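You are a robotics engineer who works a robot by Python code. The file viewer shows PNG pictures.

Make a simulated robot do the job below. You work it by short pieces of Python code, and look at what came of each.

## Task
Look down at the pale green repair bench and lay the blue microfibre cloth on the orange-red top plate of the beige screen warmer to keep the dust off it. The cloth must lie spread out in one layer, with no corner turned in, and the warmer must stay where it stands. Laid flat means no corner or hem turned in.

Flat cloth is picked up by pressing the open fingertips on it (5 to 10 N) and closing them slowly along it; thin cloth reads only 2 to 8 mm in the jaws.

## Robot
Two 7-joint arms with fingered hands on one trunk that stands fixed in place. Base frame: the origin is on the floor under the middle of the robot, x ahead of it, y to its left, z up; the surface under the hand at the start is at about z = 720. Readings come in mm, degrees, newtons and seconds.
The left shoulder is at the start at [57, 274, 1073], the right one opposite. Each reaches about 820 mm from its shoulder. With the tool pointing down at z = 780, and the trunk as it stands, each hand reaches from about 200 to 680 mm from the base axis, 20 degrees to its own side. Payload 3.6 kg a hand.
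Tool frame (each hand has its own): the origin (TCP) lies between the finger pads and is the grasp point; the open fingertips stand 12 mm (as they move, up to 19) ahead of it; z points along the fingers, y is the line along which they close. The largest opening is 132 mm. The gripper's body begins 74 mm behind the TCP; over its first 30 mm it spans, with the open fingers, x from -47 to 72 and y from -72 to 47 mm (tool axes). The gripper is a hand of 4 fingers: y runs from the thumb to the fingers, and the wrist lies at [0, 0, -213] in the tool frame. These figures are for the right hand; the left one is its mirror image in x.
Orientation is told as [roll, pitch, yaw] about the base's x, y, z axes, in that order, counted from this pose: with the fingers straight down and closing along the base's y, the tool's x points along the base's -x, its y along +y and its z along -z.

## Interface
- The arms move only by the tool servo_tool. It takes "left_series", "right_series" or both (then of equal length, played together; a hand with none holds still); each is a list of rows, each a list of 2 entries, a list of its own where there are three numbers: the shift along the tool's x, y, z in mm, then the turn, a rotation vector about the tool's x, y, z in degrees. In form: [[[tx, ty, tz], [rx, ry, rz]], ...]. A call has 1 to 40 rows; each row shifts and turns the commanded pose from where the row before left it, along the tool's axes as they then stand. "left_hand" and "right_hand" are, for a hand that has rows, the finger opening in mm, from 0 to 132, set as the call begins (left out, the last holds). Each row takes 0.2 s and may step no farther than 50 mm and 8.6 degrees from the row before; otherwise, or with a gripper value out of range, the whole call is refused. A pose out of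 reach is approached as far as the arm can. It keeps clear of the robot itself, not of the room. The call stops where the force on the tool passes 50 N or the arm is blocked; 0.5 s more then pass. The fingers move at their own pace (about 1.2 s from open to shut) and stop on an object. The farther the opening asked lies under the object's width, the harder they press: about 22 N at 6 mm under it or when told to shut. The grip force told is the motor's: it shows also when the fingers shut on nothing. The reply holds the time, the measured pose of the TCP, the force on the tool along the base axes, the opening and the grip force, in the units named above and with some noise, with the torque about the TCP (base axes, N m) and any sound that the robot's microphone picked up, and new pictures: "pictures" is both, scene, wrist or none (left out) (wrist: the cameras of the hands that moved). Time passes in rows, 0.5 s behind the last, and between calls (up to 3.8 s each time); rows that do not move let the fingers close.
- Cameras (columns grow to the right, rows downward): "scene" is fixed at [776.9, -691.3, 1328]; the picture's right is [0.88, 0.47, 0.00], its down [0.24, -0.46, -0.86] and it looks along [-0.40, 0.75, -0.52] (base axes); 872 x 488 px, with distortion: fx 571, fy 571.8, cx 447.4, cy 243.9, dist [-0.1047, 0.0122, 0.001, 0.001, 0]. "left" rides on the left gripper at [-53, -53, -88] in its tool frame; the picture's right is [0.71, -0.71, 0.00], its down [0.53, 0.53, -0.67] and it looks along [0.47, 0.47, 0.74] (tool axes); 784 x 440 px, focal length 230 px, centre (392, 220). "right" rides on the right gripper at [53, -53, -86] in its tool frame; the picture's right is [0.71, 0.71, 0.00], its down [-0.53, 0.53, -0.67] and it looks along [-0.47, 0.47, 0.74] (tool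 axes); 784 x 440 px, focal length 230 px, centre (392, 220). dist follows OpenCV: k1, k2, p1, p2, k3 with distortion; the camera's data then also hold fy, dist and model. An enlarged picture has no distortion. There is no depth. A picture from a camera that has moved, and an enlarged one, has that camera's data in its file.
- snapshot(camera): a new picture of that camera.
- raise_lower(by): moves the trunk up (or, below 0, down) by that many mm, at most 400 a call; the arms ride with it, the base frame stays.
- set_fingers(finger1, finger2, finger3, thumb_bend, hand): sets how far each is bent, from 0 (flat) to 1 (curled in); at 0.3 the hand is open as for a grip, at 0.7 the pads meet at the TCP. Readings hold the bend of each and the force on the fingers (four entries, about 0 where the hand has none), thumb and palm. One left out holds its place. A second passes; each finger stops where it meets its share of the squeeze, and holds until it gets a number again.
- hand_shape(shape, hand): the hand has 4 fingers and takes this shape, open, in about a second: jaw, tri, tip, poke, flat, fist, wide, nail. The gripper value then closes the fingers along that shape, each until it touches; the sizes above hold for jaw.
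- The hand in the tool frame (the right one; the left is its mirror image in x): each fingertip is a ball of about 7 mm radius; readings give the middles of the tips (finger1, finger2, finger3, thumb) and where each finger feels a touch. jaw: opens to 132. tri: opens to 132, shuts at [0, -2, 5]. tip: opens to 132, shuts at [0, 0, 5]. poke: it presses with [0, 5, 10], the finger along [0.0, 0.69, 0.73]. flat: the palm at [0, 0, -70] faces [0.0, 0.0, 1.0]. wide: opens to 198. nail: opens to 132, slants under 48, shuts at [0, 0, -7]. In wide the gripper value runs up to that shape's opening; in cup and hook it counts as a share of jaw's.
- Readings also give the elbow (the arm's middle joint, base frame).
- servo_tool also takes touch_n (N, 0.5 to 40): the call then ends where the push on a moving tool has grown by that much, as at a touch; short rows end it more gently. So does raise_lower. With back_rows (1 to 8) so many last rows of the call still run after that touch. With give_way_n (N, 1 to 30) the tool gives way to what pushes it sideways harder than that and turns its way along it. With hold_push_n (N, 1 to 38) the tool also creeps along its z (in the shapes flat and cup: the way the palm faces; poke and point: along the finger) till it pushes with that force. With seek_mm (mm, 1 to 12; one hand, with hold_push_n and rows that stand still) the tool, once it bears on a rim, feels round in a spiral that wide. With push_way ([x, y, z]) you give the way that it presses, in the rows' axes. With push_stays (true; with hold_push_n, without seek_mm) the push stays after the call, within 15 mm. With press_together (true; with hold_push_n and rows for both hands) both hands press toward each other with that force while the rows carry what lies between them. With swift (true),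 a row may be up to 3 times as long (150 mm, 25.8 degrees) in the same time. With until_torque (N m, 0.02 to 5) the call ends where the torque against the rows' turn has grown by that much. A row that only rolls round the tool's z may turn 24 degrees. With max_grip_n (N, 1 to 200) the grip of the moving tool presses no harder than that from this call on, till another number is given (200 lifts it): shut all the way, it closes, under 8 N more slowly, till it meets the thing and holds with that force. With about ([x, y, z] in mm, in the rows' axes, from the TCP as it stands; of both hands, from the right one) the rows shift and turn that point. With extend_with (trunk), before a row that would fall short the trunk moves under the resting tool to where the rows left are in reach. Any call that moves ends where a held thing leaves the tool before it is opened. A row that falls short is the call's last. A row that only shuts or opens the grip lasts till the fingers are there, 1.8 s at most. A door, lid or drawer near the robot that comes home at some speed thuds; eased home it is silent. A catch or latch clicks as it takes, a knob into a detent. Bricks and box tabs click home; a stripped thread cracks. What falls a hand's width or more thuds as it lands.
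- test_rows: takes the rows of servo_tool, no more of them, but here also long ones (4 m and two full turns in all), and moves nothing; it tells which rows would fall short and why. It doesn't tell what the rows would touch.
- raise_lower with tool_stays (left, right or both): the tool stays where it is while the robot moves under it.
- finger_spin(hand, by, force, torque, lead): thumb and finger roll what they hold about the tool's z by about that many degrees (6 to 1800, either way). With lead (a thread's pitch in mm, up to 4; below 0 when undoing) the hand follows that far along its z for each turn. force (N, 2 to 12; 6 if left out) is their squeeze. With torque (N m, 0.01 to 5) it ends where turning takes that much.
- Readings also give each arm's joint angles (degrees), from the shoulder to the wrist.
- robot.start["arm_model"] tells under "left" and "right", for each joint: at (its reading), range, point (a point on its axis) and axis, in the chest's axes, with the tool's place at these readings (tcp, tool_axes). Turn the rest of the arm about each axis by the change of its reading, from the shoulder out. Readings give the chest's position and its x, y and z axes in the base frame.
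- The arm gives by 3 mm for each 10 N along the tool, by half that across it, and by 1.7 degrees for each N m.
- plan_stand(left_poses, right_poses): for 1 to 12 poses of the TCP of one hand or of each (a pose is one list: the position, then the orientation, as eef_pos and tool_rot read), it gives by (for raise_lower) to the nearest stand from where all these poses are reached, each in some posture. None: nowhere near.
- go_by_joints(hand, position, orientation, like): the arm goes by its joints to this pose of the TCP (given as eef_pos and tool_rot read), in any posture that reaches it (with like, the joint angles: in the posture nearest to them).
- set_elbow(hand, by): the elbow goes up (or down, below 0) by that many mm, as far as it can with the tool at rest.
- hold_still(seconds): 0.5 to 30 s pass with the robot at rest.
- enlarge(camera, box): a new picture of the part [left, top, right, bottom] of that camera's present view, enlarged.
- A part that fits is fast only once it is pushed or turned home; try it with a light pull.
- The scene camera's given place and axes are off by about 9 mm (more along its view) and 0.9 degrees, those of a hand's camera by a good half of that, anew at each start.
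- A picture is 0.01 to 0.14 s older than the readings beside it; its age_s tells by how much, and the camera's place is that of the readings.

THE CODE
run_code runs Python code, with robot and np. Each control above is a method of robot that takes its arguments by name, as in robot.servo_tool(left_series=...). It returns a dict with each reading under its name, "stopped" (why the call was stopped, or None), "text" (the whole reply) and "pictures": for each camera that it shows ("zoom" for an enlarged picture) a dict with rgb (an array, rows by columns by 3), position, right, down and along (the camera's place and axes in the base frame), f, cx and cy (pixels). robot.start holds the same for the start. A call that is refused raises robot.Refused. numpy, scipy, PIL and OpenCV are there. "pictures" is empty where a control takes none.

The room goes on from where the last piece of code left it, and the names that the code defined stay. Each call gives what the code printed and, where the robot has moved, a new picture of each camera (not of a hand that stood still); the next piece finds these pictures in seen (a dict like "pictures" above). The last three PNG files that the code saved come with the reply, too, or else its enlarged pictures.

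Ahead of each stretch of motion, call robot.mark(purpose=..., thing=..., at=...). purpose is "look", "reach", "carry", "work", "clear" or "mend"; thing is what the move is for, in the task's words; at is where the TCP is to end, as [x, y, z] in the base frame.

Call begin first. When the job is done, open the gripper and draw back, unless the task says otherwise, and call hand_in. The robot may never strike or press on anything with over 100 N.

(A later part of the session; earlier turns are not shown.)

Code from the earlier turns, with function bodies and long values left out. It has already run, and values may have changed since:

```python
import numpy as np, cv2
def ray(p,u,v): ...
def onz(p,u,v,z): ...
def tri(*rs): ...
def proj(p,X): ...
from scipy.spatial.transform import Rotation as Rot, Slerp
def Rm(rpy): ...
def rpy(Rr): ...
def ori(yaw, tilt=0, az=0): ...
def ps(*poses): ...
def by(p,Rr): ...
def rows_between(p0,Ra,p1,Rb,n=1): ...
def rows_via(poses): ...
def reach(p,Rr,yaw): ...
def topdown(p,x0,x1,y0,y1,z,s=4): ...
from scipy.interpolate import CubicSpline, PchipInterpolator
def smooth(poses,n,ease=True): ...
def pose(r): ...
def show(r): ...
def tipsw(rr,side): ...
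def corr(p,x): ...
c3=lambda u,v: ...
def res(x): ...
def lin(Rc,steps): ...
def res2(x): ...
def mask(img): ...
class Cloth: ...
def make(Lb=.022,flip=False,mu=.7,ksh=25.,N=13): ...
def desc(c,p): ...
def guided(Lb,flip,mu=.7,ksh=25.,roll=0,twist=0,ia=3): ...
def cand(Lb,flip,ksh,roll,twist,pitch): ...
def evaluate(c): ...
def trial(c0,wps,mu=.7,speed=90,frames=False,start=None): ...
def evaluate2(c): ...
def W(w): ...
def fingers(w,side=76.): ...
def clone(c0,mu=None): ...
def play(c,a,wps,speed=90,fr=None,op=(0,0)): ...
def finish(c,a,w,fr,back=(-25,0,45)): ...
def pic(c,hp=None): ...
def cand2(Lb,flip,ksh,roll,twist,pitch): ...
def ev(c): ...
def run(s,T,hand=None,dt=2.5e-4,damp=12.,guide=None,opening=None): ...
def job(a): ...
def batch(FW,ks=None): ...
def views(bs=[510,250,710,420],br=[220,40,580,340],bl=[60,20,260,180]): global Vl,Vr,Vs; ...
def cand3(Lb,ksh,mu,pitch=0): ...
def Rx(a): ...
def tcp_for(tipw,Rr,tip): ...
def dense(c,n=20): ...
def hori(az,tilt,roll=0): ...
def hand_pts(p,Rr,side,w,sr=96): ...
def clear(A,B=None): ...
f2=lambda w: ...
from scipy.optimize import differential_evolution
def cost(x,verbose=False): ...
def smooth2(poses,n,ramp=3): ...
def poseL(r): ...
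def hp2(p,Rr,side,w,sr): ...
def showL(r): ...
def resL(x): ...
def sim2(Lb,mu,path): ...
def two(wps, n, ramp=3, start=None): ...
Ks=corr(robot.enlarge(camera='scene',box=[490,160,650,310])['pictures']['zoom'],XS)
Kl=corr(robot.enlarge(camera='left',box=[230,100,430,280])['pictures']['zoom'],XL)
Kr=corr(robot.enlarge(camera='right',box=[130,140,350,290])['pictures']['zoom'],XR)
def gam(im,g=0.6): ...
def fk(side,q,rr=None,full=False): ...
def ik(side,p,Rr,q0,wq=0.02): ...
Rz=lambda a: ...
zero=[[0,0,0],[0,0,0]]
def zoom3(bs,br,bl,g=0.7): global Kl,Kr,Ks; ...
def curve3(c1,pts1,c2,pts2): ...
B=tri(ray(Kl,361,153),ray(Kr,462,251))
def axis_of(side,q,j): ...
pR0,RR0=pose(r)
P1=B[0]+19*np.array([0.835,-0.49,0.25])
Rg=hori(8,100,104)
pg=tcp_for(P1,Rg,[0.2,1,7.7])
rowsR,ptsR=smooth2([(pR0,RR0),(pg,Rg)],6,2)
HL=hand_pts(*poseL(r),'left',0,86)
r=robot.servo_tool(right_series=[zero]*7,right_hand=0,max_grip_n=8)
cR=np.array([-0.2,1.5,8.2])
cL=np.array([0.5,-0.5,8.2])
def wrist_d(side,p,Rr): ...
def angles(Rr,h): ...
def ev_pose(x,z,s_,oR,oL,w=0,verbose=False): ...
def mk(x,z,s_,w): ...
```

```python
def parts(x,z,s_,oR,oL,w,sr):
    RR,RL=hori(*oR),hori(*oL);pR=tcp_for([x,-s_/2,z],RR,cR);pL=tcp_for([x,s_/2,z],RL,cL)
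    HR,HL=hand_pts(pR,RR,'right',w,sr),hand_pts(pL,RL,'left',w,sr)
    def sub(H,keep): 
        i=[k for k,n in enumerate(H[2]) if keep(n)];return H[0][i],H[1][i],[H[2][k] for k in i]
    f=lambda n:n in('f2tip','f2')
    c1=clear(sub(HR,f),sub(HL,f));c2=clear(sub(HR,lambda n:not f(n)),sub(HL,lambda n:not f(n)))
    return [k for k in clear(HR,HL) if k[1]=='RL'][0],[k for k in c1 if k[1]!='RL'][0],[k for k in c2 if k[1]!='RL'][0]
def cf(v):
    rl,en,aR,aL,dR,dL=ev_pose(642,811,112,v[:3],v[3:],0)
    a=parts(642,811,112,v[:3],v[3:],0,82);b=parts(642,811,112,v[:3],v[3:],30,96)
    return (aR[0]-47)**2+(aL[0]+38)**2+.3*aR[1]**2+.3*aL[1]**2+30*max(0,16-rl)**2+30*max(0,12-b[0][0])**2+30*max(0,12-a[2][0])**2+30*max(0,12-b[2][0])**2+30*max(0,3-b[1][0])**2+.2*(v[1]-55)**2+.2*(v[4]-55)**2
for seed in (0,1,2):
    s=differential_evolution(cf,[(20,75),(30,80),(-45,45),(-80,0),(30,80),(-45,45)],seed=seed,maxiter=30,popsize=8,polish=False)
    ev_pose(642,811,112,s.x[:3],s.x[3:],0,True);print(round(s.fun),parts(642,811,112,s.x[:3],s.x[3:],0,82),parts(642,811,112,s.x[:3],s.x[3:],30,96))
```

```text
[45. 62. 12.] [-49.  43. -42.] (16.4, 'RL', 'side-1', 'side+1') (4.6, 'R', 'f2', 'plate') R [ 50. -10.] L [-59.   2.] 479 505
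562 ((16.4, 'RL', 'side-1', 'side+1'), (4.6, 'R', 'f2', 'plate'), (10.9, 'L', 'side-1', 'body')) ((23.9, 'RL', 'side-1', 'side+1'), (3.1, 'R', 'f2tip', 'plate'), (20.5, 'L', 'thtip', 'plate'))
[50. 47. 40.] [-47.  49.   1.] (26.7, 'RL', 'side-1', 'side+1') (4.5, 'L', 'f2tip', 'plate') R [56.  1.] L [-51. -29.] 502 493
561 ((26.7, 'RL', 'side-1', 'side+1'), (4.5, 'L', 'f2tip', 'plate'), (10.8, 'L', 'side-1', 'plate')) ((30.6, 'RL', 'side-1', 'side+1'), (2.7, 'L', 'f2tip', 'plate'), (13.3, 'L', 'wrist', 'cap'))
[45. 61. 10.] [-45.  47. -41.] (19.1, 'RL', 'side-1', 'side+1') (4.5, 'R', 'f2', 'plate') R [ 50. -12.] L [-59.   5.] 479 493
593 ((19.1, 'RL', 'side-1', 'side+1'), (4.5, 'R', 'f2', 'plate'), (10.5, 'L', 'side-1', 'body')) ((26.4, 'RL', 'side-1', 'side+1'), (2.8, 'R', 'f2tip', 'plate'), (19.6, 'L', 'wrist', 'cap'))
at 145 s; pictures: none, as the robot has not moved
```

```python
pR0,RR0=pose(r);pL0,RL0=poseL(r)
PR0=pR0+RR0@cR;PL0=pL0+RL0@cL;m0=(PR0+PL0)/2;h0=PL0-PR0;s0=np.linalg.norm(h0);h0/=s0;print(PR0,PL0,s0)
oR1,oL1=(44,63,8),(-48,62,-42);m1=np.array([765,1,965.]);s1=107
def ease(n,ramp):
    k=np.arange(1,n+1);v=np.minimum(1,np.minimum(k,k[::-1])/(ramp+1.));return np.clip(np.r_[0,np.cumsum(v)]/v.sum(),0,1)
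def trans(v,n=30):
    u=ease(n,4);ph=lambda a:u+a*u*(1-u)
    sR=Slerp([0,1],Rot.from_matrix([RR0,hori(*oR1)]));sL=Slerp([0,1],Rot.from_matrix([RL0,hori(*oL1)]))
    mc=PchipInterpolator([0,.5,1],[m0,[655,30,1015],m1])
    axh=np.cross(h0,[0,1,0]);an=np.arccos(h0[1]);axh/=np.linalg.norm(axh)
    A_=[];B_=[]
    for t,a,b,c in zip(u,ph(v[0]),ph(v[1]),ph(v[2])):
        h=Rot.from_rotvec(axh*an*c).apply(h0);s_=s0+(s1-s0)*t**2;m=mc(t);Ra=sR(np.clip(a,0,1)).as_matrix();Rb=sL(np.clip(b,0,1)).as_matrix()
        A_.append((m-h*s_/2-Ra@cR,Ra));B_.append((m+h*s_/2-Rb@cL,Rb))
    return A_,B_
out=[]
for a in (-.6,-.3,0,.3):
  for b in (-.3,0,.3,.6):
    for c in (-.6,-.3,0,.3):
        A_,B_=trans((a,b,c));cl=min(clear(hand_pts(*p,'right',0,82),hand_pts(*q,'left',0,82))[0] for p,q in zip(A_,B_));out.append((cl,a,b,c))
out.sort(reverse=True);print(*out[:8],sep='\n');print([o for o in out if o[1:]==(0,0,0)])
A_,B_=trans((0,0,0))
for p,q in list(zip(A_,B_))[::3]:
    h=q[0]+q[1]@cL-p[0]-p[1]@cR;h/=np.linalg.norm(h)
    print(np.round(p[0]),np.round(q[0]),np.round(angles(p[1],h)),np.round(angles(q[1],-h)),clear(hand_pts(*p,'right',0,82),hand_pts(*q,'left',0,82))[0],round(wrist_d('right',*p)),round(wrist_d('left',*q)))
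```

```text
[548.5  55.1 967.1] [ 572.4   78.5 1064.3] 102.78260297963331
((6.5, 'RL', 'side-1', 'f2'), -0.6, 0.6, 0.3)
((6.3, 'RL', 'side-1', 'f2'), -0.6, 0.3, 0.3)
((6.2, 'RL', 'side-1', 'f2'), -0.6, 0, 0.3)
((6.2, 'RL', 'side-1', 'f2'), -0.6, -0.3, 0.3)
((4.2, 'RL', 'side-1', 'f2'), -0.6, 0.6, 0)
((3.5, 'RL', 'side-1', 'f2'), -0.6, 0.3, 0)
((2.7, 'RL', 'side-1', 'f2'), -0.6, 0, 0)
((1.8, 'RL', 'side-1', 'f2'), -0.3, 0.6, 0.3)
[((-8.5, 'RL', 'side-1', 'f2'), 0, 0, 0)]
[541.  53. 965.] [ 570.   74. 1071.] [62. 24.] [37. 38.] (23.6, 'RL', 'side-1', 'f2') 428 583
[549.  45. 966.] [ 577.   74. 1070.] [62. 22.] [39. 42.] (18.5, 'RL', 'side-1', 'f2') 423 575
[570.  29. 969.] [ 595.   73. 1067.] [60. 18.] [40. 53.] (7.1, 'RL', 'side-1', 'f2') 415 556
[592.  13. 973.] [ 615.   72. 1063.] [59. 14.] [34. 63.] (-3.1, 'RL', 'side-1', 'f2') 414 537
[616.  -3. 978.] [ 635.   72. 1058.] [57. 10.] [11. 71.] (-8.5, 'RL', 'side-1', 'f2') 422 520
[641. -16. 984.] [ 656.   71. 1052.] [56.  5.] [-25.  69.] (-4.9, 'RL', 'side-1', 'f2') 437 509
[667. -29. 988.] [ 679.   70. 1041.] [55.  1.] [-44.  59.] (4.1, 'RL', 'side-1', 'f2') 461 507
[694. -39. 986.] [ 702.   68. 1024.] [53. -3.] [-51.  46.] (15.1, 'RL', 'side-1', 'f2') 491 514
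[722. -48. 980.] [ 726.   65. 1002.] [52. -7.] [-51.  31.] (27.3, 'RL', 'side-1', 'f2') 525 534
[749. -55. 973.] [750.  62. 978.] [ 51. -11.] [-49.  17.] (23.6, 'RL', 'side-1', 'side+1') 559 565
[761. -57. 970.] [760.  60. 968.] [ 51. -12.] [-48.  11.] (20.0, 'RL', 'side-1', 'side+1') 573 582
at 145 s; pictures: none, as the robot has not moved
```

```python
sR=Slerp([0,1],Rot.from_matrix([RR0,hori(*oR1)]));sL=Slerp([0,1],Rot.from_matrix([RL0,hori(*oL1)]))
mc=PchipInterpolator([0,.5,1],[m0,[660,30,1018],m1]);axh=np.cross(h0,[0,1,0]);an=np.arccos(h0[1]);axh/=np.linalg.norm(axh)
def trans(v,u):
    A_=[];B_=[]
    for t in u:
        b=4*t*(1-t);h=Rot.from_rotvec(np.radians(v[6:9])*b).apply(Rot.from_rotvec(axh*an*t).apply(h0));s_=s0+(s1-s0)*t**2;m=mc(t)
        Ra=(Rot.from_rotvec(np.radians(v[0:3])*b)*sR(t)).as_matrix();Rb=(Rot.from_rotvec(np.radians(v[3:6])*b)*sL(t)).as_matrix()
        A_.append((m-h*s_/2-Ra@cR,Ra));B_.append((m+h*s_/2-Rb@cL,Rb))
    return A_,B_
def rlc(A,B): return (np.linalg.norm(A[0][:,None]-B[0][None],axis=2)-A[1][:,None]-B[1][None]).min()
def cT(v):
    A_,B_=trans(v,np.linspace(.1,.9,9));return sum(20*max(0,19-rlc(hand_pts(*p,'right',0,82),hand_pts(*q,'left',0,82)))**2 for p,q in zip(A_,B_))+np.sum(np.array(v)**2)
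from scipy.optimize import minimize
s=minimize(cT,np.zeros(9),method='BFGS',options=dict(maxiter=25,eps=1e-2));vT=s.x;print(np.round(vT,1),s.fun)
A_,B_=trans(vT,ease(30,4))
for p,q in list(zip(A_,B_))[::3]:
    h=q[0]+q[1]@cL-p[0]-p[1]@cR;h/=np.linalg.norm(h)
    print(np.round(p[0]),np.round(q[0]),np.round(angles(p[1],h)),np.round(angles(q[1],-h)),clear(hand_pts(*p,'right',0,82),hand_pts(*q,'left',0,82))[:2],round(wrist_d('right',*p)),round(wrist_d('left',*q)))
rowsR,rowsL=rows_via(A_),rows_via(B_)
print(max(np.linalg.norm(k[1]) for k in rowsR+rowsL),max(np.linalg.norm(k[0]) for k in rowsR+rowsL))
print(robot.test_rows(left_series=rowsL,right_series=rowsR)['text'])
```

```text
[  5.9 -10.5   6.2  -3.9   5.   -1.   -2.3   5.4  -4.7] 281.0728598302629
[541.  53. 965.] [ 570.   74. 1071.] [62. 24.] [37. 38.] [(23.6, 'RL', 'side-1', 'f2'), (65.6, 'R', 'side+1', 'bottle')] 428 583
[549.  45. 967.] [ 579.   74. 1070.] [58. 22.] [39. 42.] [(22.2, 'RL', 'side-1', 'f2'), (79.5, 'R', 'side+1', 'bottle')] 424 578
[569.  28. 971.] [ 601.   74. 1068.] [49. 17.] [42. 51.] [(20.0, 'RL', 'side-1', 'f2'), (93.9, 'R', 'wrist', 'iron')] 422 565
[592.  12. 976.] [ 624.   73. 1064.] [42. 12.] [39. 62.] [(19.1, 'RL', 'side-1', 'f2'), (81.1, 'R', 'wrist', 'iron')] 429 552
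[616.  -4. 982.] [ 646.   72. 1059.] [37.  8.] [21. 70.] [(18.9, 'RL', 'side-1', 'f2'), (89.9, 'R', 'wrist', 'iron')] 441 539
[641. -17. 988.] [ 668.   72. 1052.] [36.  5.] [-16.  72.] [(19.5, 'RL', 'side-1', 'f2'), (110.7, 'R', 'wrist', 'iron')] 457 530
[667. -29. 992.] [ 689.   70. 1042.] [36.  2.] [-43.  63.] [(22.6, 'RL', 'side-1', 'f2'), (127.8, 'L', 'side+1', 'wall')] 476 527
[694. -40. 989.] [ 711.   68. 1024.] [39. -1.] [-51.  49.] [(26.6, 'RL', 'side-1', 'f2'), (102.8, 'R', 'side+1', 'wall')] 500 531
[722. -49. 983.] [ 732.   65. 1002.] [44. -6.] [-52.  33.] [(33.0, 'RL', 'side-1', 'f2'), (73.2, 'R', 'side+1', 'wall')] 527 545
[749. -55. 974.] [751.  62. 979.] [ 49. -10.] [-50.  18.] [(26.6, 'RL', 'side-1', 'side+1'), (45.4, 'R', 'side+1', 'wall')] 558 569
[761. -57. 970.] [760.  60. 968.] [ 51. -12.] [-48.  11.] [(20.0, 'RL', 'side-1', 'side+1'), (33.3, 'R', 'side+1', 'wall')] 573 582
4.734534692044485 11.049246213895199
every row is in reach
left fingertips at the last pose, as now bent (base frame): [[790.0, 123.0, 920.0], [763.0, 55.0, 963.0], [737.0, 3.0, 1013.0], [769.0, 58.0, 970.0]]
right fingertips at the last pose, as now bent (base frame): [[814.0, -120.0, 959.0], [764.0, -53.0, 958.0], [708.0, 5.0, 979.0], [766.0, -52.0, 969.0]]
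at 145 s; pictures: scene
```

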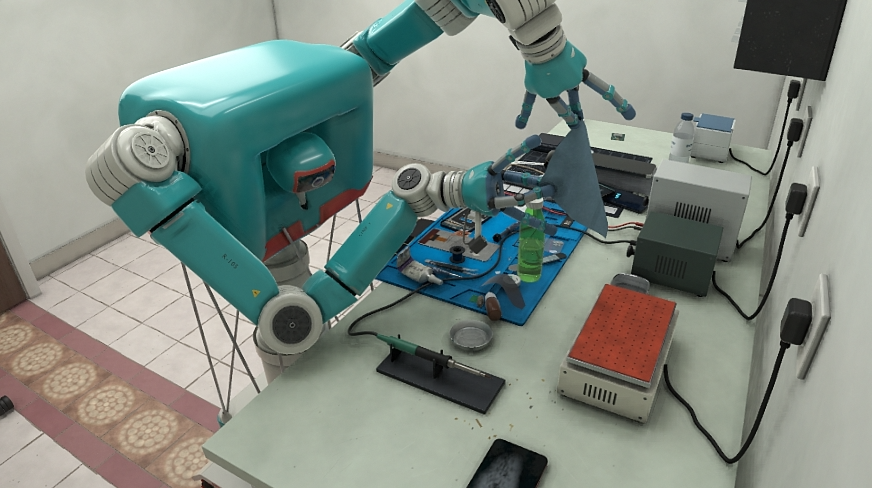

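```python
A_,B_=trans(vT,ease(27,4));rowsR,rowsL=rows_via(A_),rows_via(B_)
q=np.array(r['right_joint angles']);els=[]
for p in A_[::2]:
    q,e=ik('right',p[0],p[1],q);els.append(fk('right',q,full=True)[2][3])
print(np.round(els))
assert min(e[2] for e in els)>780
robot.mark(purpose='carry',thing='blue microfibre cloth (stretch its hem level behind the top plate)',at=A_[-1][0].tolist())
r=robot.servo_tool(left_series=rowsL,right_series=rowsR)
show(r);showL(r)
zoom3([600,130,830,340],[250,40,560,330],[220,40,540,330])
```

```text
[[ 233. -211.  791.]
 [ 239. -225.  791.]
 [ 251. -255.  796.]
 [ 269. -295.  810.]
 [ 285. -330.  832.]
 [ 300. -358.  859.]
 [ 313. -380.  892.]
 [ 326. -397.  930.]
 [ 336. -405.  971.]
 [ 344. -404. 1012.]
 [ 351. -393. 1052.]
 [ 357. -370. 1086.]
 [ 363. -341. 1103.]
 [ 366. -320. 1106.]]
stopped None t 151.3
  eef_pos [760.1, -55.1, 970.2]
  tool_rot [-62.6, -7.2, 130.3]
  wrist_force [-0.5, 0.3, -1.2]
  wrist_torque [-0.03, 0.0, -0.01]
  grip_width 0.0
  grip_force 7.9
  finger forces [0.0, 0.0, 0.0, 0.0, 0.0, 0.0]
  fingertips [[74.2, 0.1, 4.3], [0.0, 6.5, 10.0], [-75.5, -0.5, 4.0], [-0.1, -3.1, 7.2]]
  joint angles [105.3, 33.4, -105.7, 49.1, -21.8, 19.6, -34.1]
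  elbow [363.7, -311.0, 1113.9]
  L eef_pos [760.8, 62.6, 968.7]
  L tool_rot [-55.0, 36.1, 64.9]
  L wrist_force [0.4, 0.3, 0.1]
  L grip_width 0.0
  L grip_force 8.0
  L fingertips [[-84.7, -0.2, -0.6], [0.5, 3.3, 9.2], [75.3, 0.4, 4.5], [0.6, -4.4, 7.2]]
  L joint angles [90.5, 32.1, -66.3, 45.0, -68.2, 35.5, 12.1]
  L elbow [372.0, 324.6, 1051.2]
at 151 s; pictures: scene, right, left, a.png, b.png, c.png
```

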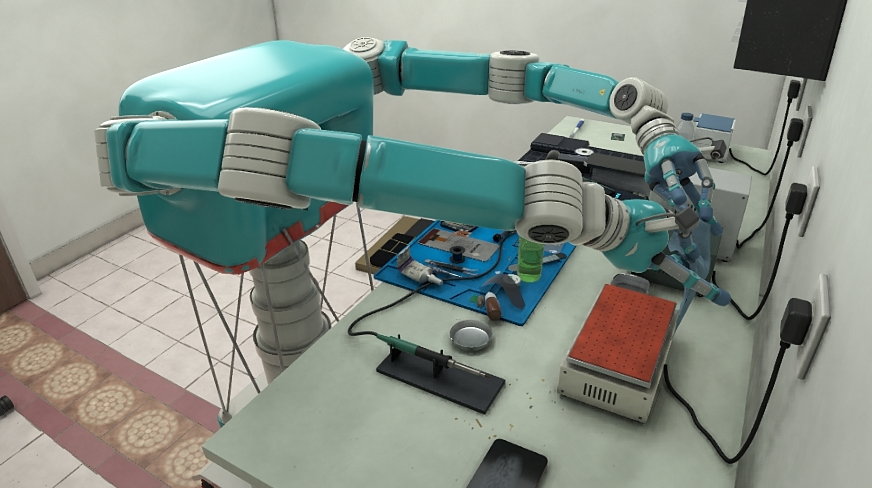

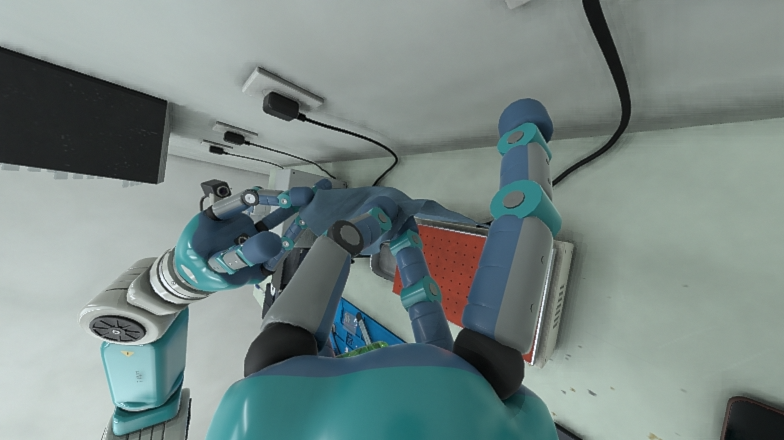

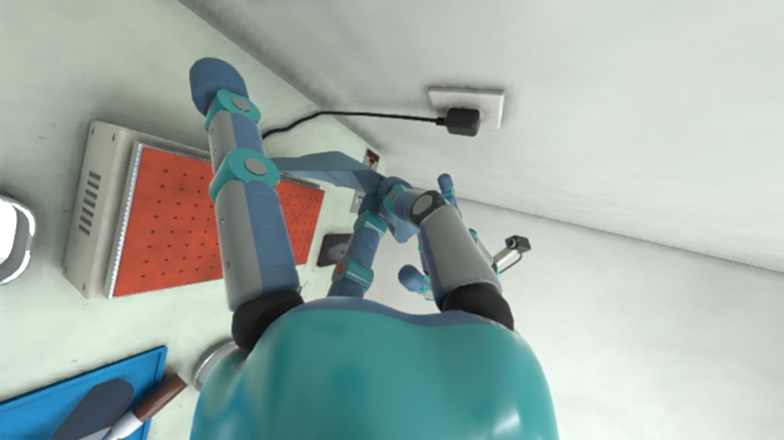

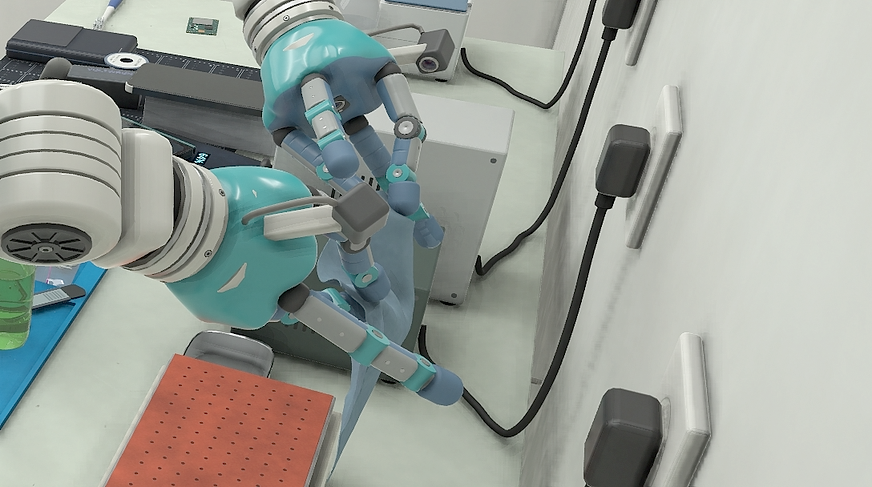

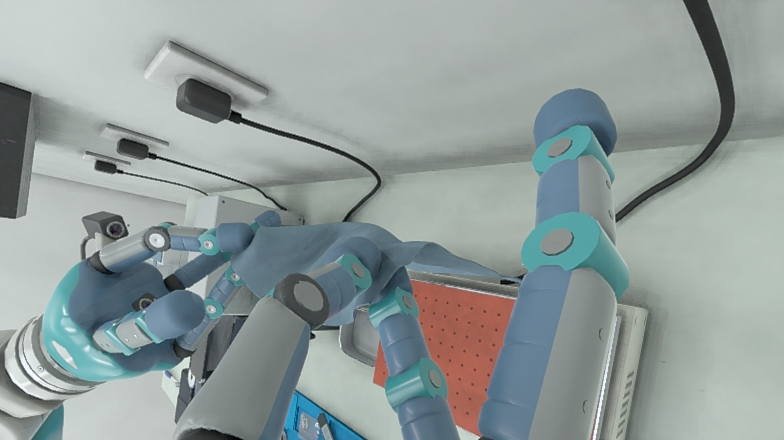

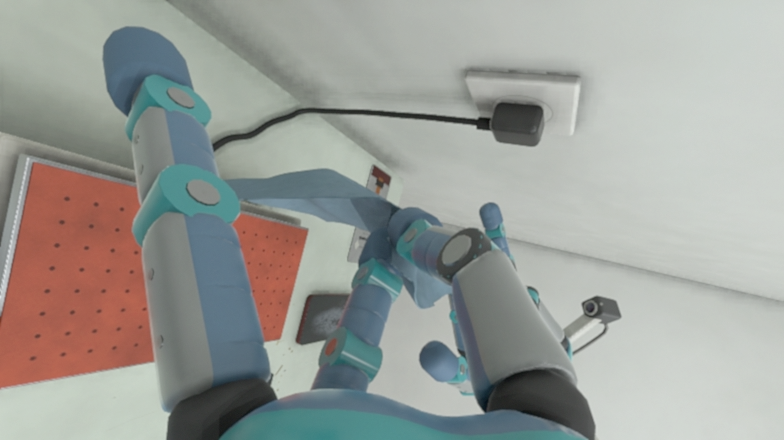

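```python
zoom3([650,170,770,340],[270,160,430,280],[310,140,450,260],0.6)
print(np.round(tipsw(r,'left'),1),np.round(tipsw(r,'right'),1))
```

```text
[[ 789.6  125.   919.2]
 [ 763.7   55.6  962.5]
 [ 737.4    4.5 1010.7]
 [ 768.1   58.3  968.6]] [[ 810.4 -108.6  958.8]
 [ 763.7  -50.3  959.9]
 [ 714.4    4.6  978.3]
 [ 766.   -49.9  969.7]]
at 152 s; pictures: a.png, b.png, c.png
```

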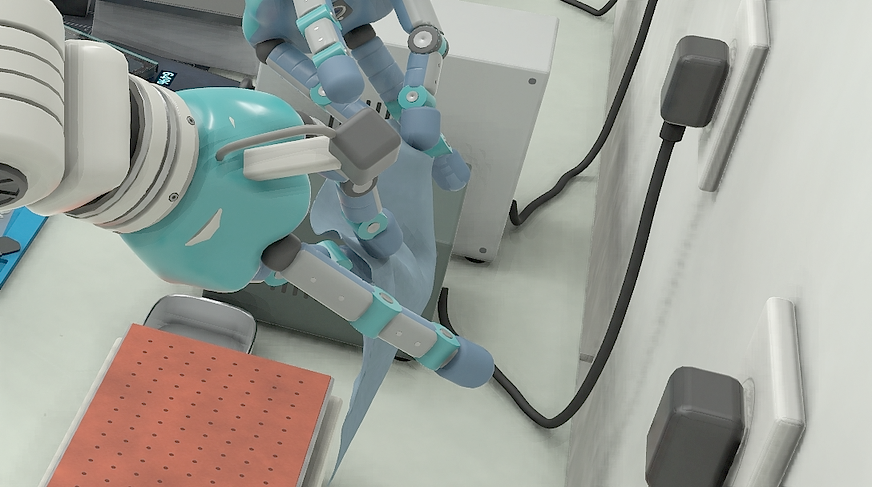

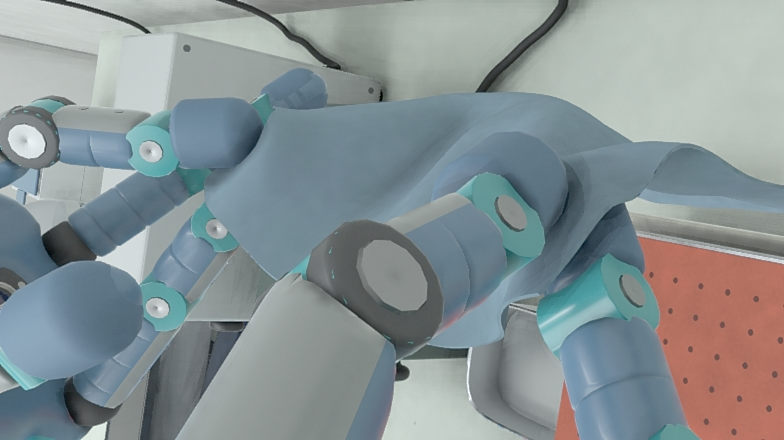

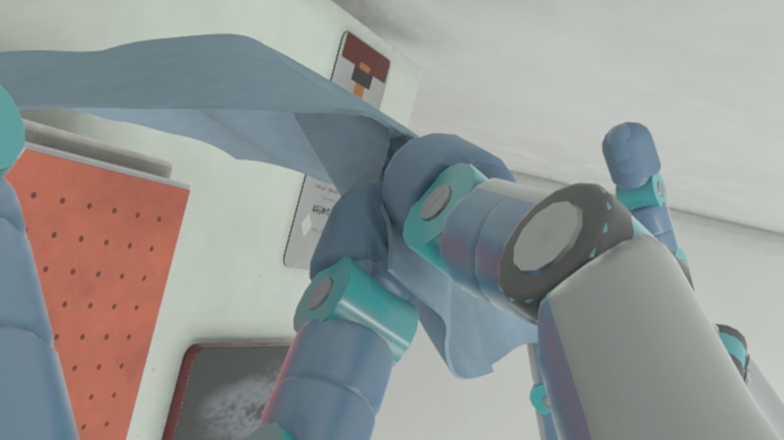

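```python
hk=curve3(Kl,[(418,315),(435,350),(452,374),(470,378),(492,372),(497,358),(530,343)],Kr,[(205,187),(215,215),(230,235),(275,278),(350,320),(430,345),(470,346),(497,342),(505,305),(540,290)])
for X in hk: print(np.round(proj(Ks,X)))
hs=curve3(Ks,[(326,180),(316,197),(310,213),(315,230),(335,235)],Kr,[(205,187),(215,215),(230,235),(275,278),(350,320),(430,345),(470,346),(497,342),(505,305),(540,290)])
Ks1,Kr1,Kl1=Ks,Kr,Kl
zoom3([640,240,760,350],[390,170,520,260],[240,130,360,210],0.6)
```

```text
(418, 315) [750.   58.6 971.4] 0.0 [212. 206.]
(435, 350) [743.9  45.6 970.8] 0.0 [233. 238.]
(452, 374) [731.7 -13.9 953.9] 0.0 [430. 345.]
(470, 378) [736.6  14.8 968.1] 0.0 [301. 292.]
(492, 372) [734.  -23.5 960.7] 0.0 [433. 345.]
(497, 358) [736.5 -34.  957.8] 0.0 [482. 344.]
(530, 343) [748.4  27.5 981.7] 0.0 [222. 225.]
[375. 125.]
[357. 135.]
[302. 216.]
[329. 164.]
[306. 214.]
[306. 232.]
[366. 133.]
(326, 180) [739.3 -26.  981.4] 0.0 [347. 319.]
(316, 197) [736.7 -25.1 971.4] 0.1 [391. 333.]
(310, 213) [736.3 -33.6 967.4] 0.0 [438. 345.]
(315, 230) [741.  -50.3 969.1] 0.0 [497. 341.]
(335, 235) [749.9 -61.3 975.1] 0.0 [524. 297.]
at 152 s; pictures: a.png, b.png, c.png
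```

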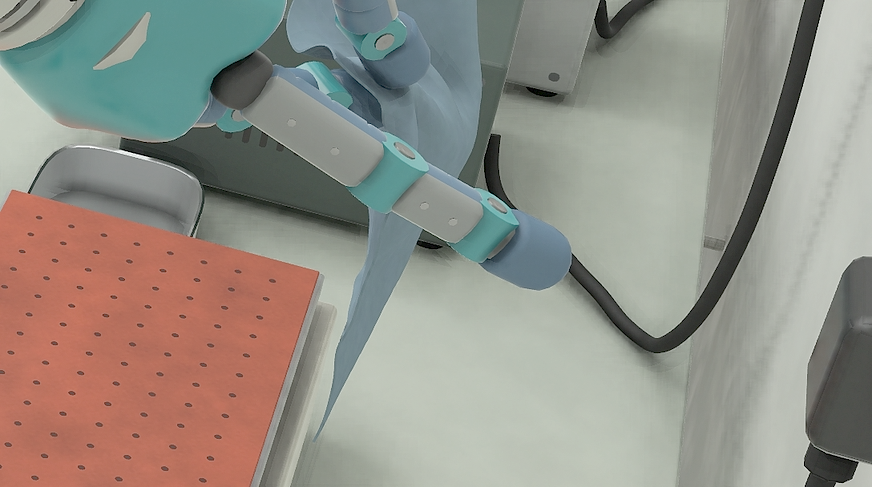

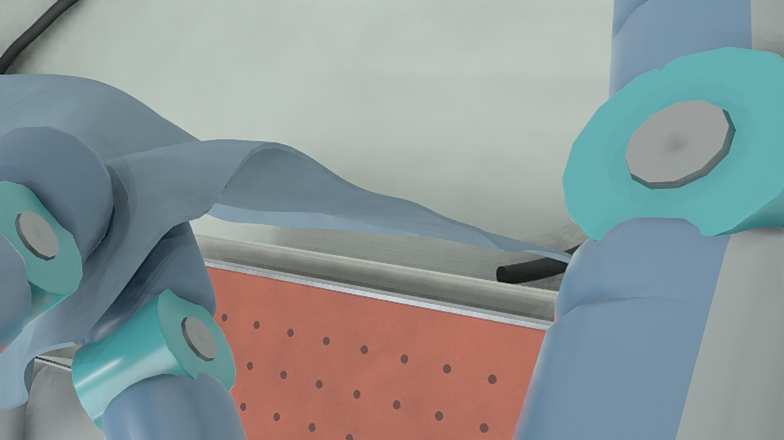

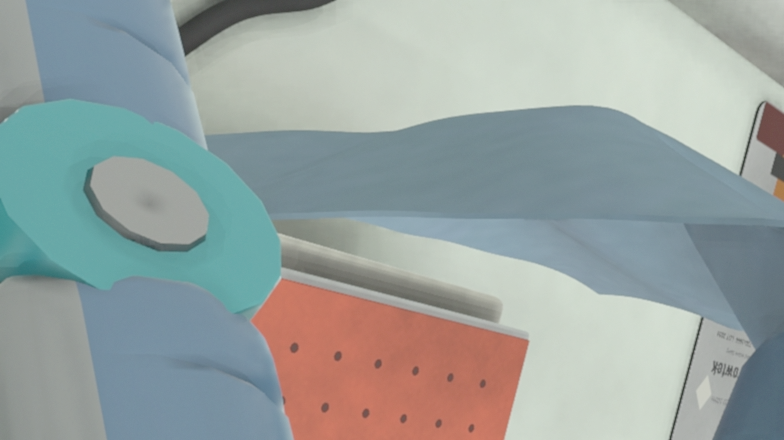

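```python
print('FR',tri(ray(Ks,315,441),ray(Kl,599,293)))
rR,rL=two([(770,1,946,117,0,(43,62,8),(-47,60,-41))],6,2)
print(robot.test_rows(left_series=rL,right_series=rR)['text'][:60])
robot.mark(purpose='carry',thing='blue microfibre cloth (lower it behind the top plate)',at=[766,-60,951])
r=robot.servo_tool(left_series=rL+[zero]*2,right_series=rR+[zero]*2)
show(r);showL(r)
print(np.linalg.norm(np.mean(tipsw(r,'left')[1::2],0)-np.mean(tipsw(r,'right')[1::2],0)))
zoom3([620,190,780,370],[280,160,520,280],[240,130,450,260],0.6)
```

```text
FR (array([771.2, -58.9, 841.8]), [0.5565816557219079, 0.5565816557216575])
spacing [107.2 117.  117. ] [(19.0, 'RL', 'side-1', 'side+1'), (19.1, 'RL', 'side-1', 'side+1'), (19.2, 'RL', 'side-1', 'side+1')] [(19.0, 'RL', 'side-1', 'side+1')]
every row is in reach
left fingertips at the last pose, as n
stopped None t 153.5
  eef_pos [765.7, -64.4, 951.0]
  tool_rot [-62.1, -7.1, 129.4]
  wrist_force [-0.9, -0.1, -0.1]
  wrist_torque [0.01, -0.03, 0.0]
  grip_width 0.0
  grip_force 7.6
  finger forces [0.0, 0.1, 0.1, 0.1, 0.0, 0.1]
  fingertips [[74.2, 0.1, 4.3], [0.0, 6.5, 10.0], [-75.5, -0.5, 4.0], [-0.1, -3.1, 7.2]]
  joint angles [103.0, 32.9, -105.0, 47.6, -22.2, 19.3, -35.3]
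  elbow [366.8, -311.3, 1103.9]
  L eef_pos [762.7, 65.2, 949.8]
  L tool_rot [-52.1, 34.8, 66.7]
  L wrist_force [0.5, 0.5, 0.0]
  L grip_width 0.0
  L grip_force 8.2
  L fingertips [[-84.7, -0.2, -0.6], [0.5, 3.3, 9.2], [75.3, 0.4, 4.5], [0.6, -4.4, 7.2]]
  L joint angles [90.5, 29.9, -66.7, 40.9, -68.0, 37.6, 10.0]
  L elbow [376.0, 311.4, 1047.3]
119.22855863187134
at 154 s; pictures: scene, right, left, a.png, b.png, c.png
```

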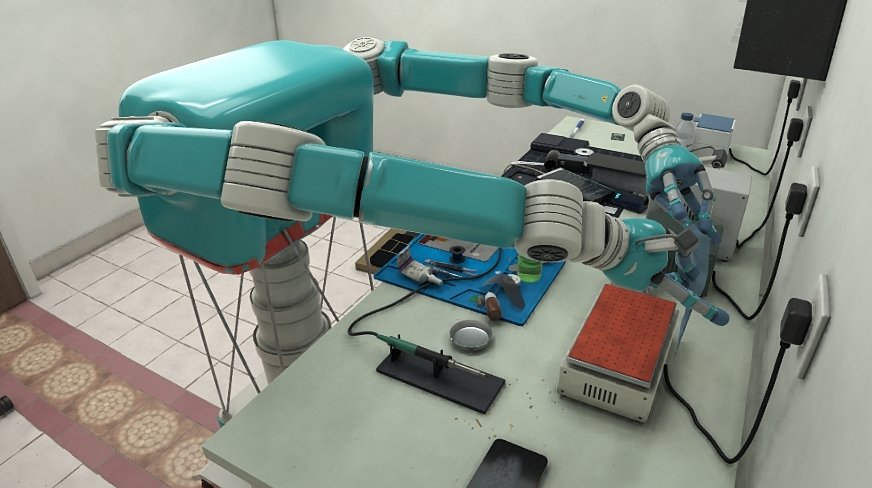

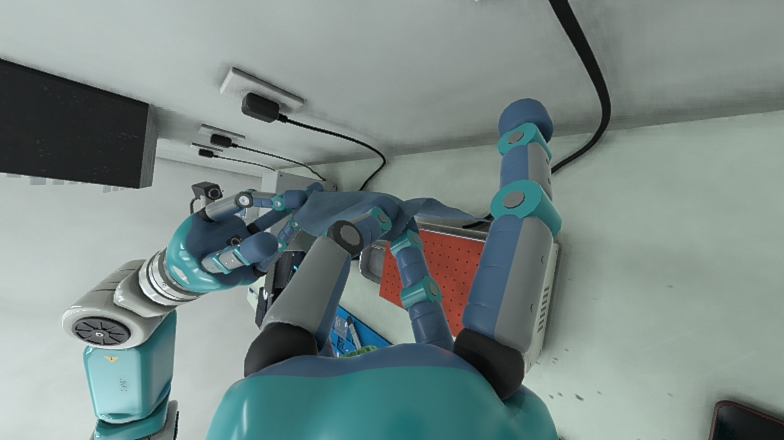

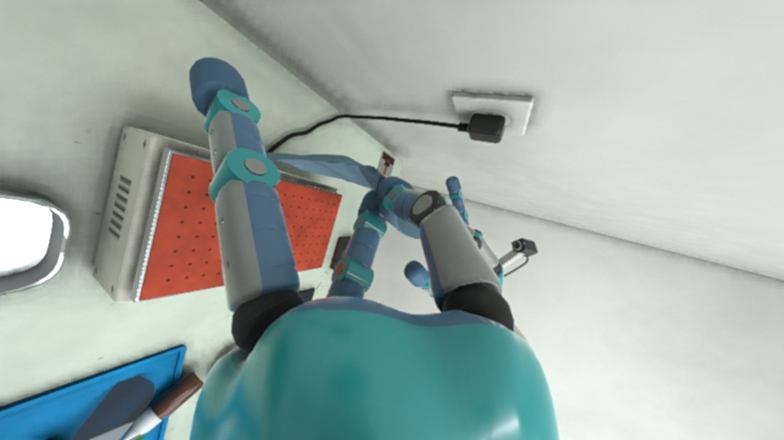

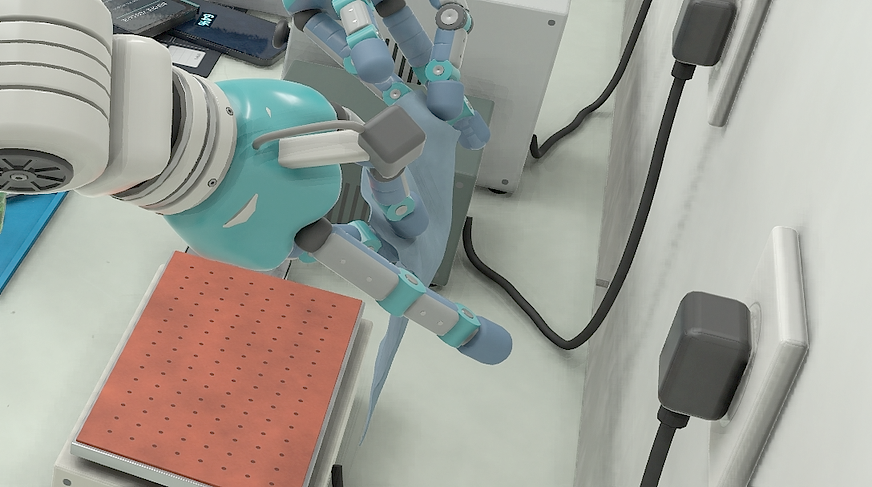

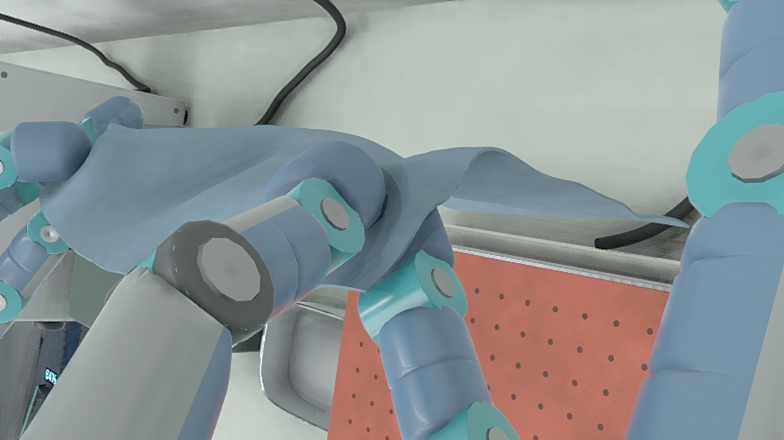

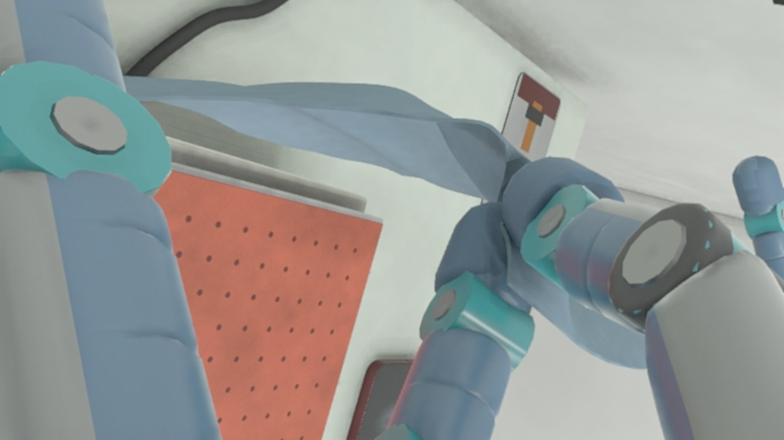

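```python
PR=np.mean(tipsw(r,'right')[1::2],0);PL=np.mean(tipsw(r,'left')[1::2],0);print(PR,PL)
print('FR',tri(ray(Ks,360,445),ray(Kr,690,227)))
for X in ([775,74,820],[780,70,815],[770,60,825],[775,0,820],[775,30,820]): print(X,np.round(proj(Ks,X)),np.round(proj(Kr,X)),np.round(proj(Kl,X)))
Ks1,Kr1,Kl1=Ks,Kr,Kl
zoom3([660,265,730,365],[400,180,500,240],[250,135,390,200],0.5)
for X in ([775,74,820],[780,70,815],[770,60,825],[775,0,820],[775,30,820]): print(X,np.round(proj(Ks,X)),np.round(proj(Kr,X)),np.round(proj(Kl,X)))
```

```text
[770.5 -59.5 945.5] [767.7  59.7 946.3]
FR (array([776. , -68.9, 824.6]), [0.8094151366530979, 0.8094151366531975])
[775, 74, 820] [398. 297.] [355. 189.] [35. 55.]
[780, 70, 815] [404. 310.] [371. 180.] [45. 36.]
[770, 60, 825] [386. 300.] [368. 203.] [101. 100.]
[775, 0, 820] [377. 371.] [499. 206.] [276. 139.]
[775, 30, 820] [386. 340.] [434. 198.] [197. 111.]
[775, 74, 820] [399. 172.] [-58. 224.] [-59. 101.]
[780, 70, 815] [411. 196.] [-21. 203.] [-43.  70.]
[770, 60, 825] [379. 179.] [-29. 255.] [ 51. 175.]
[775, 0, 820] [361. 307.] [264. 262.] [341. 241.]
[775, 30, 820] [377. 250.] [119. 245.] [209. 194.]
at 154 s; pictures: a.png, b.png, c.png
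```

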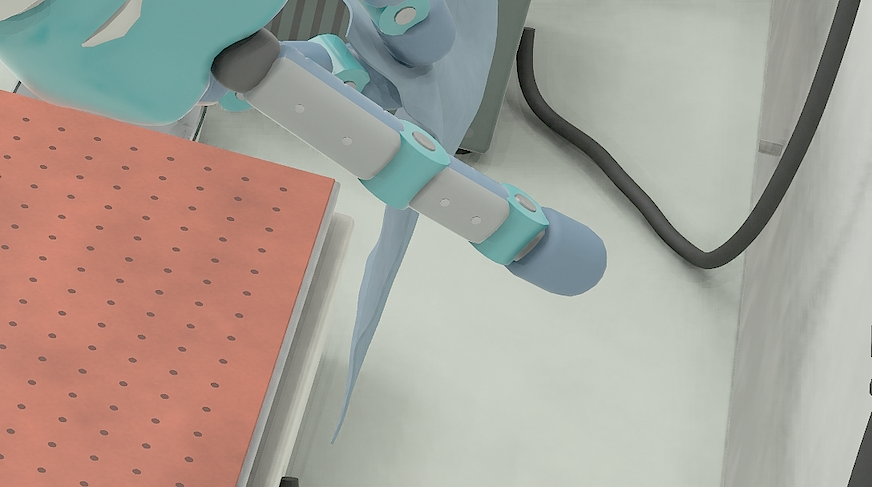

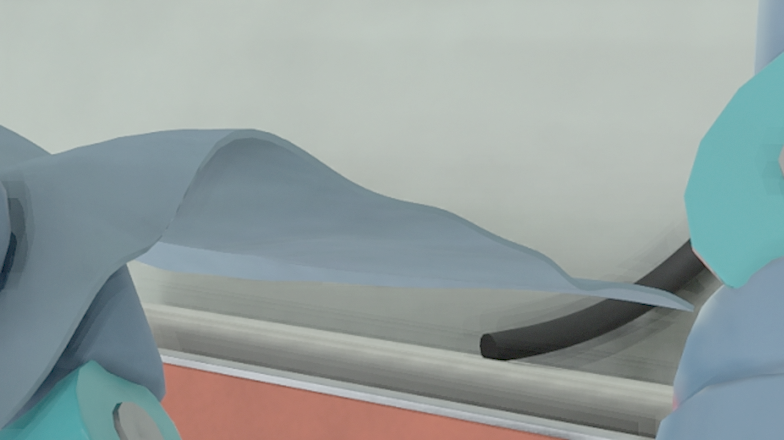

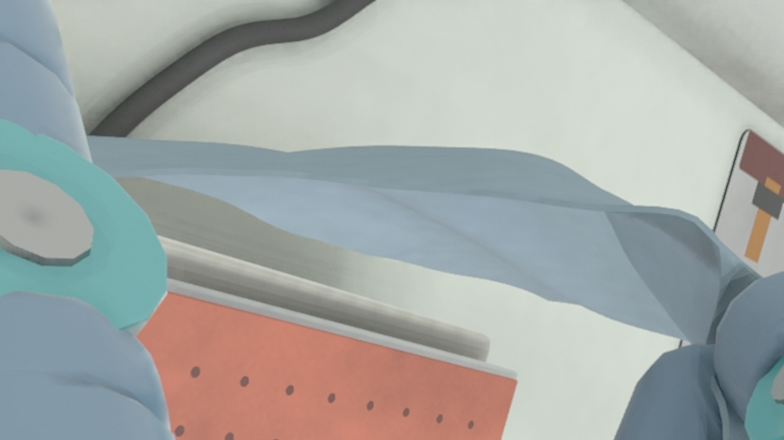

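```python
def parts2(x,ym,z,s_,oR,oL,w,srR,srL,lift=0):
    RR,RL=hori(*oR),hori(*oL);pR=tcp_for([x,ym-s_/2,z],RR,cR)-RR[:,1]*lift;pL=tcp_for([x,ym+s_/2,z],RL,cL)-RL[:,1]*lift
    HR,HL=hand_pts(pR,RR,'right',w,srR),hand_pts(pL,RL,'left',w,srL)
    def sub(H,keep): 
        i=[k for k,n in enumerate(H[2]) if keep(n)];return H[0][i],H[1][i],[H[2][k] for k in i]
    f=lambda n:n in('f2tip','f2')
    c2=clear(sub(HR,lambda n:not f(n)),sub(HL,lambda n:not f(n)))
    return [k for k in clear(HR,HL) if k[1]=='RL'][0][0],[k for k in clear(sub(HR,f),sub(HL,f)) if k[1]!='RL'][0],[k for k in c2 if k[1]=='R' and k[2]!='thtip'][0],[k for k in c2 if k[1]=='L' and k[2]!='thtip'][0]
for oR,oL in (((45,56,10),(-48,45,-40)),((45,56,4),(-42,48,-40)),((44,55,2),(-38,48,-36)),((42,54,0),(-36,50,-30)),((42,54,0),(-40,52,-45))):
    print(oR,oL,np.round(angles(hori(*oR),[0,1,0])),np.round(angles(hori(*oL),[0,-1,0])),'\n  ',parts2(647,3,812,120,oR,oL,0,78,84.9),'\n  ',parts2(647,3,812,120,oR,oL,24,96,96,10))
    print('   yR',np.round(hori(*oR)[:,1],2),'yL',np.round(hori(*oL)[:,1],2),'zL',np.round(hori(*oL)[:,2],2))
```

```text
(45, 56, 10) (-48, 45, -40) [ 53. -15.] [-58.   2.] 
   (13.5, (3.1, 'R', 'f2', 'plate'), (10.6, 'R', 'side+1', 'plate'), (19.8, 'L', 'side-1', 'body')) 
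   (22.1, (3.3, 'R', 'f2', 'plate'), (33.0, 'R', 'side+1', 'plate'), (29.4, 'L', 'side-1', 'tray'))
   yR [-0.5 -0.3 -0.8] yL [-0.8 -0.  -0.5] zL [ 0.5 -0.5 -0.7]
(45, 56, 4) (-42, 48, -40) [ 51. -20.] [-60.   8.] 
   (26.0, (2.6, 'R', 'f2', 'plate'), (11.9, 'R', 'side+1', 'plate'), (15.6, 'L', 'wrist', 'cap')) 
   (33.2, (2.6, 'R', 'f2', 'plate'), (34.5, 'R', 'side+1', 'plate'), (23.3, 'L', 'wrist', 'cap'))
   yR [-0.4 -0.3 -0.8] yL [-0.8 -0.1 -0.6] zL [ 0.6 -0.5 -0.7]
(44, 55, 2) (-38, 48, -36) [ 52. -22.] [-63.   7.] 
   (25.2, (2.8, 'R', 'f2', 'plate'), (13.4, 'R', 'side+1', 'plate'), (12.7, 'L', 'neck', 'cap')) 
   (28.8, (2.8, 'R', 'f2', 'plate'), (46.8, 'R', 'side+1', 'body'), (21.6, 'L', 'wrist', 'cap'))
   yR [-0.4 -0.4 -0.8] yL [-0.8 -0.1 -0.6] zL [ 0.6 -0.5 -0.7]
(42, 54, 0) (-36, 50, -30) [ 54. -23.] [-63.   4.] 
   (18.6, (3.1, 'R', 'f2', 'plate'), (15.5, 'R', 'side+1', 'plate'), (5.5, 'L', 'neck', 'cap')) 
   (24.4, (3.2, 'R', 'f2', 'plate'), (49.5, 'R', 'side+1', 'body'), (15.0, 'L', 'wrist', 'cap'))
   yR [-0.4 -0.4 -0.8] yL [-0.7 -0.1 -0.7] zL [ 0.6 -0.5 -0.6]
(42, 54, 0) (-40, 52, -45) [ 54. -23.] [-58.  15.] 
   (34.3, (3.1, 'R', 'f2', 'plate'), (15.5, 'R', 'side+1', 'plate'), (2.0, 'L', 'wrist', 'cap')) 
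   (31.0, (3.2, 'R', 'f2', 'plate'), (49.5, 'R', 'side+1', 'body'), (8.8, 'L', 'wrist', 'cap'))
   yR [-0.4 -0.4 -0.8] yL [-0.8 -0.3 -0.6] zL [ 0.6 -0.5 -0.6]
at 154 s; pictures: none, as the robot has not moved
```

```python
dn=[(768,2,918,119,0,(43,61,7),(-47,58,-41)),(763,2,905,119,0,(43,60,7),(-47,57,-41)),(746,2,899,119,0,(43,59,6),(-47,55,-41)),(704,2,888,119,0,(43,57,5),(-47,52,-40)),(675,2,861,119,0,(44,56,4),(-47,48,-40)),(656,2,831,119,0,(44,55,3),(-47,46,-40)),(647,2,812.5,119,0,(44,54,3),(-47,45,-40))]
rR,rL=two(dn,24,4)
t=robot.test_rows(left_series=rL,right_series=rR);print(t['text'][:400])
assert t['text'].startswith('every row')
robot.mark(purpose='carry',thing='blue microfibre cloth (lay it on the top plate)',at=[642,-62,817])
r=robot.servo_tool(left_series=rL,right_series=rR)
show(r);showL(r)
print(np.round(tipsw(r,'left'),1),np.round(tipsw(r,'right'),1))
zoom3([530,240,730,400],[200,40,560,320],[220,40,560,320],0.7)
```

```text
spacing [119.  119.3 119. ] [(14.5, 'L', 'side-1', 'body'), (14.5, 'L', 'side-1', 'body'), (14.9, 'L', 'side-1', 'body')] [(18.5, 'RL', 'side-1', 'side+1')]
every row is in reach
left fingertips at the last pose, as now bent (base frame): [[667.0, 138.0, 780.0], [647.0, 61.0, 809.0], [628.0, -1.0, 849.0], [653.0, 63.0, 816.0]]
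right fingertips at the last pose, as now bent (base frame): [[695.0, -115.0, 812.0], [645.0, -59.0, 806.0], [594.0, -5.0, 818.0], [648.0, -57.0, 816.0]]
stopped None t 158.6
  eef_pos [642.0, -62.7, 817.2]
  tool_rot [-54.0, -2.6, 132.2]
  wrist_force [0.2, 0.4, -0.2]
  wrist_torque [-0.01, -0.01, -0.01]
  grip_width 0.0
  grip_force 7.9
  finger forces [0.0, 0.0, 0.0, 0.0, 0.0, 0.0]
  fingertips [[74.2, 0.1, 4.3], [0.0, 6.5, 10.0], [-75.5, -0.5, 4.0], [-0.1, -3.1, 7.2]]
  joint angles [108.8, 37.8, -126.4, 85.8, -24.3, -8.9, -28.5]
  elbow [358.8, -334.3, 1132.9]
  L eef_pos [645.6, 65.9, 817.7]
  L tool_rot [-37.7, 26.8, 73.5]
  L wrist_force [0.4, 1.1, -0.2]
  L grip_width 0.0
  L grip_force 7.9
  L fingertips [[-84.7, -0.2, -0.6], [0.5, 3.3, 9.2], [75.3, 0.4, 4.5], [0.6, -4.4, 7.2]]
  L joint angles [90.5, 42.9, -91.4, 79.8, -94.1, 27.5, 54.0]
  L elbow [354.4, 383.0, 1057.3]
[[666.9 138.7 780. ]
 [647.2  60.6 809.6]
 [628.4  -0.9 848.3]
 [652.6  61.8 815.3]] [[ 694.2 -115.2  811.2]
 [ 644.8  -59.5  806.1]
 [ 593.9   -4.4  818.7]
 [ 647.5  -57.4  815.5]]
at 159 s; pictures: scene, right, left, a.png, b.png, c.png
```

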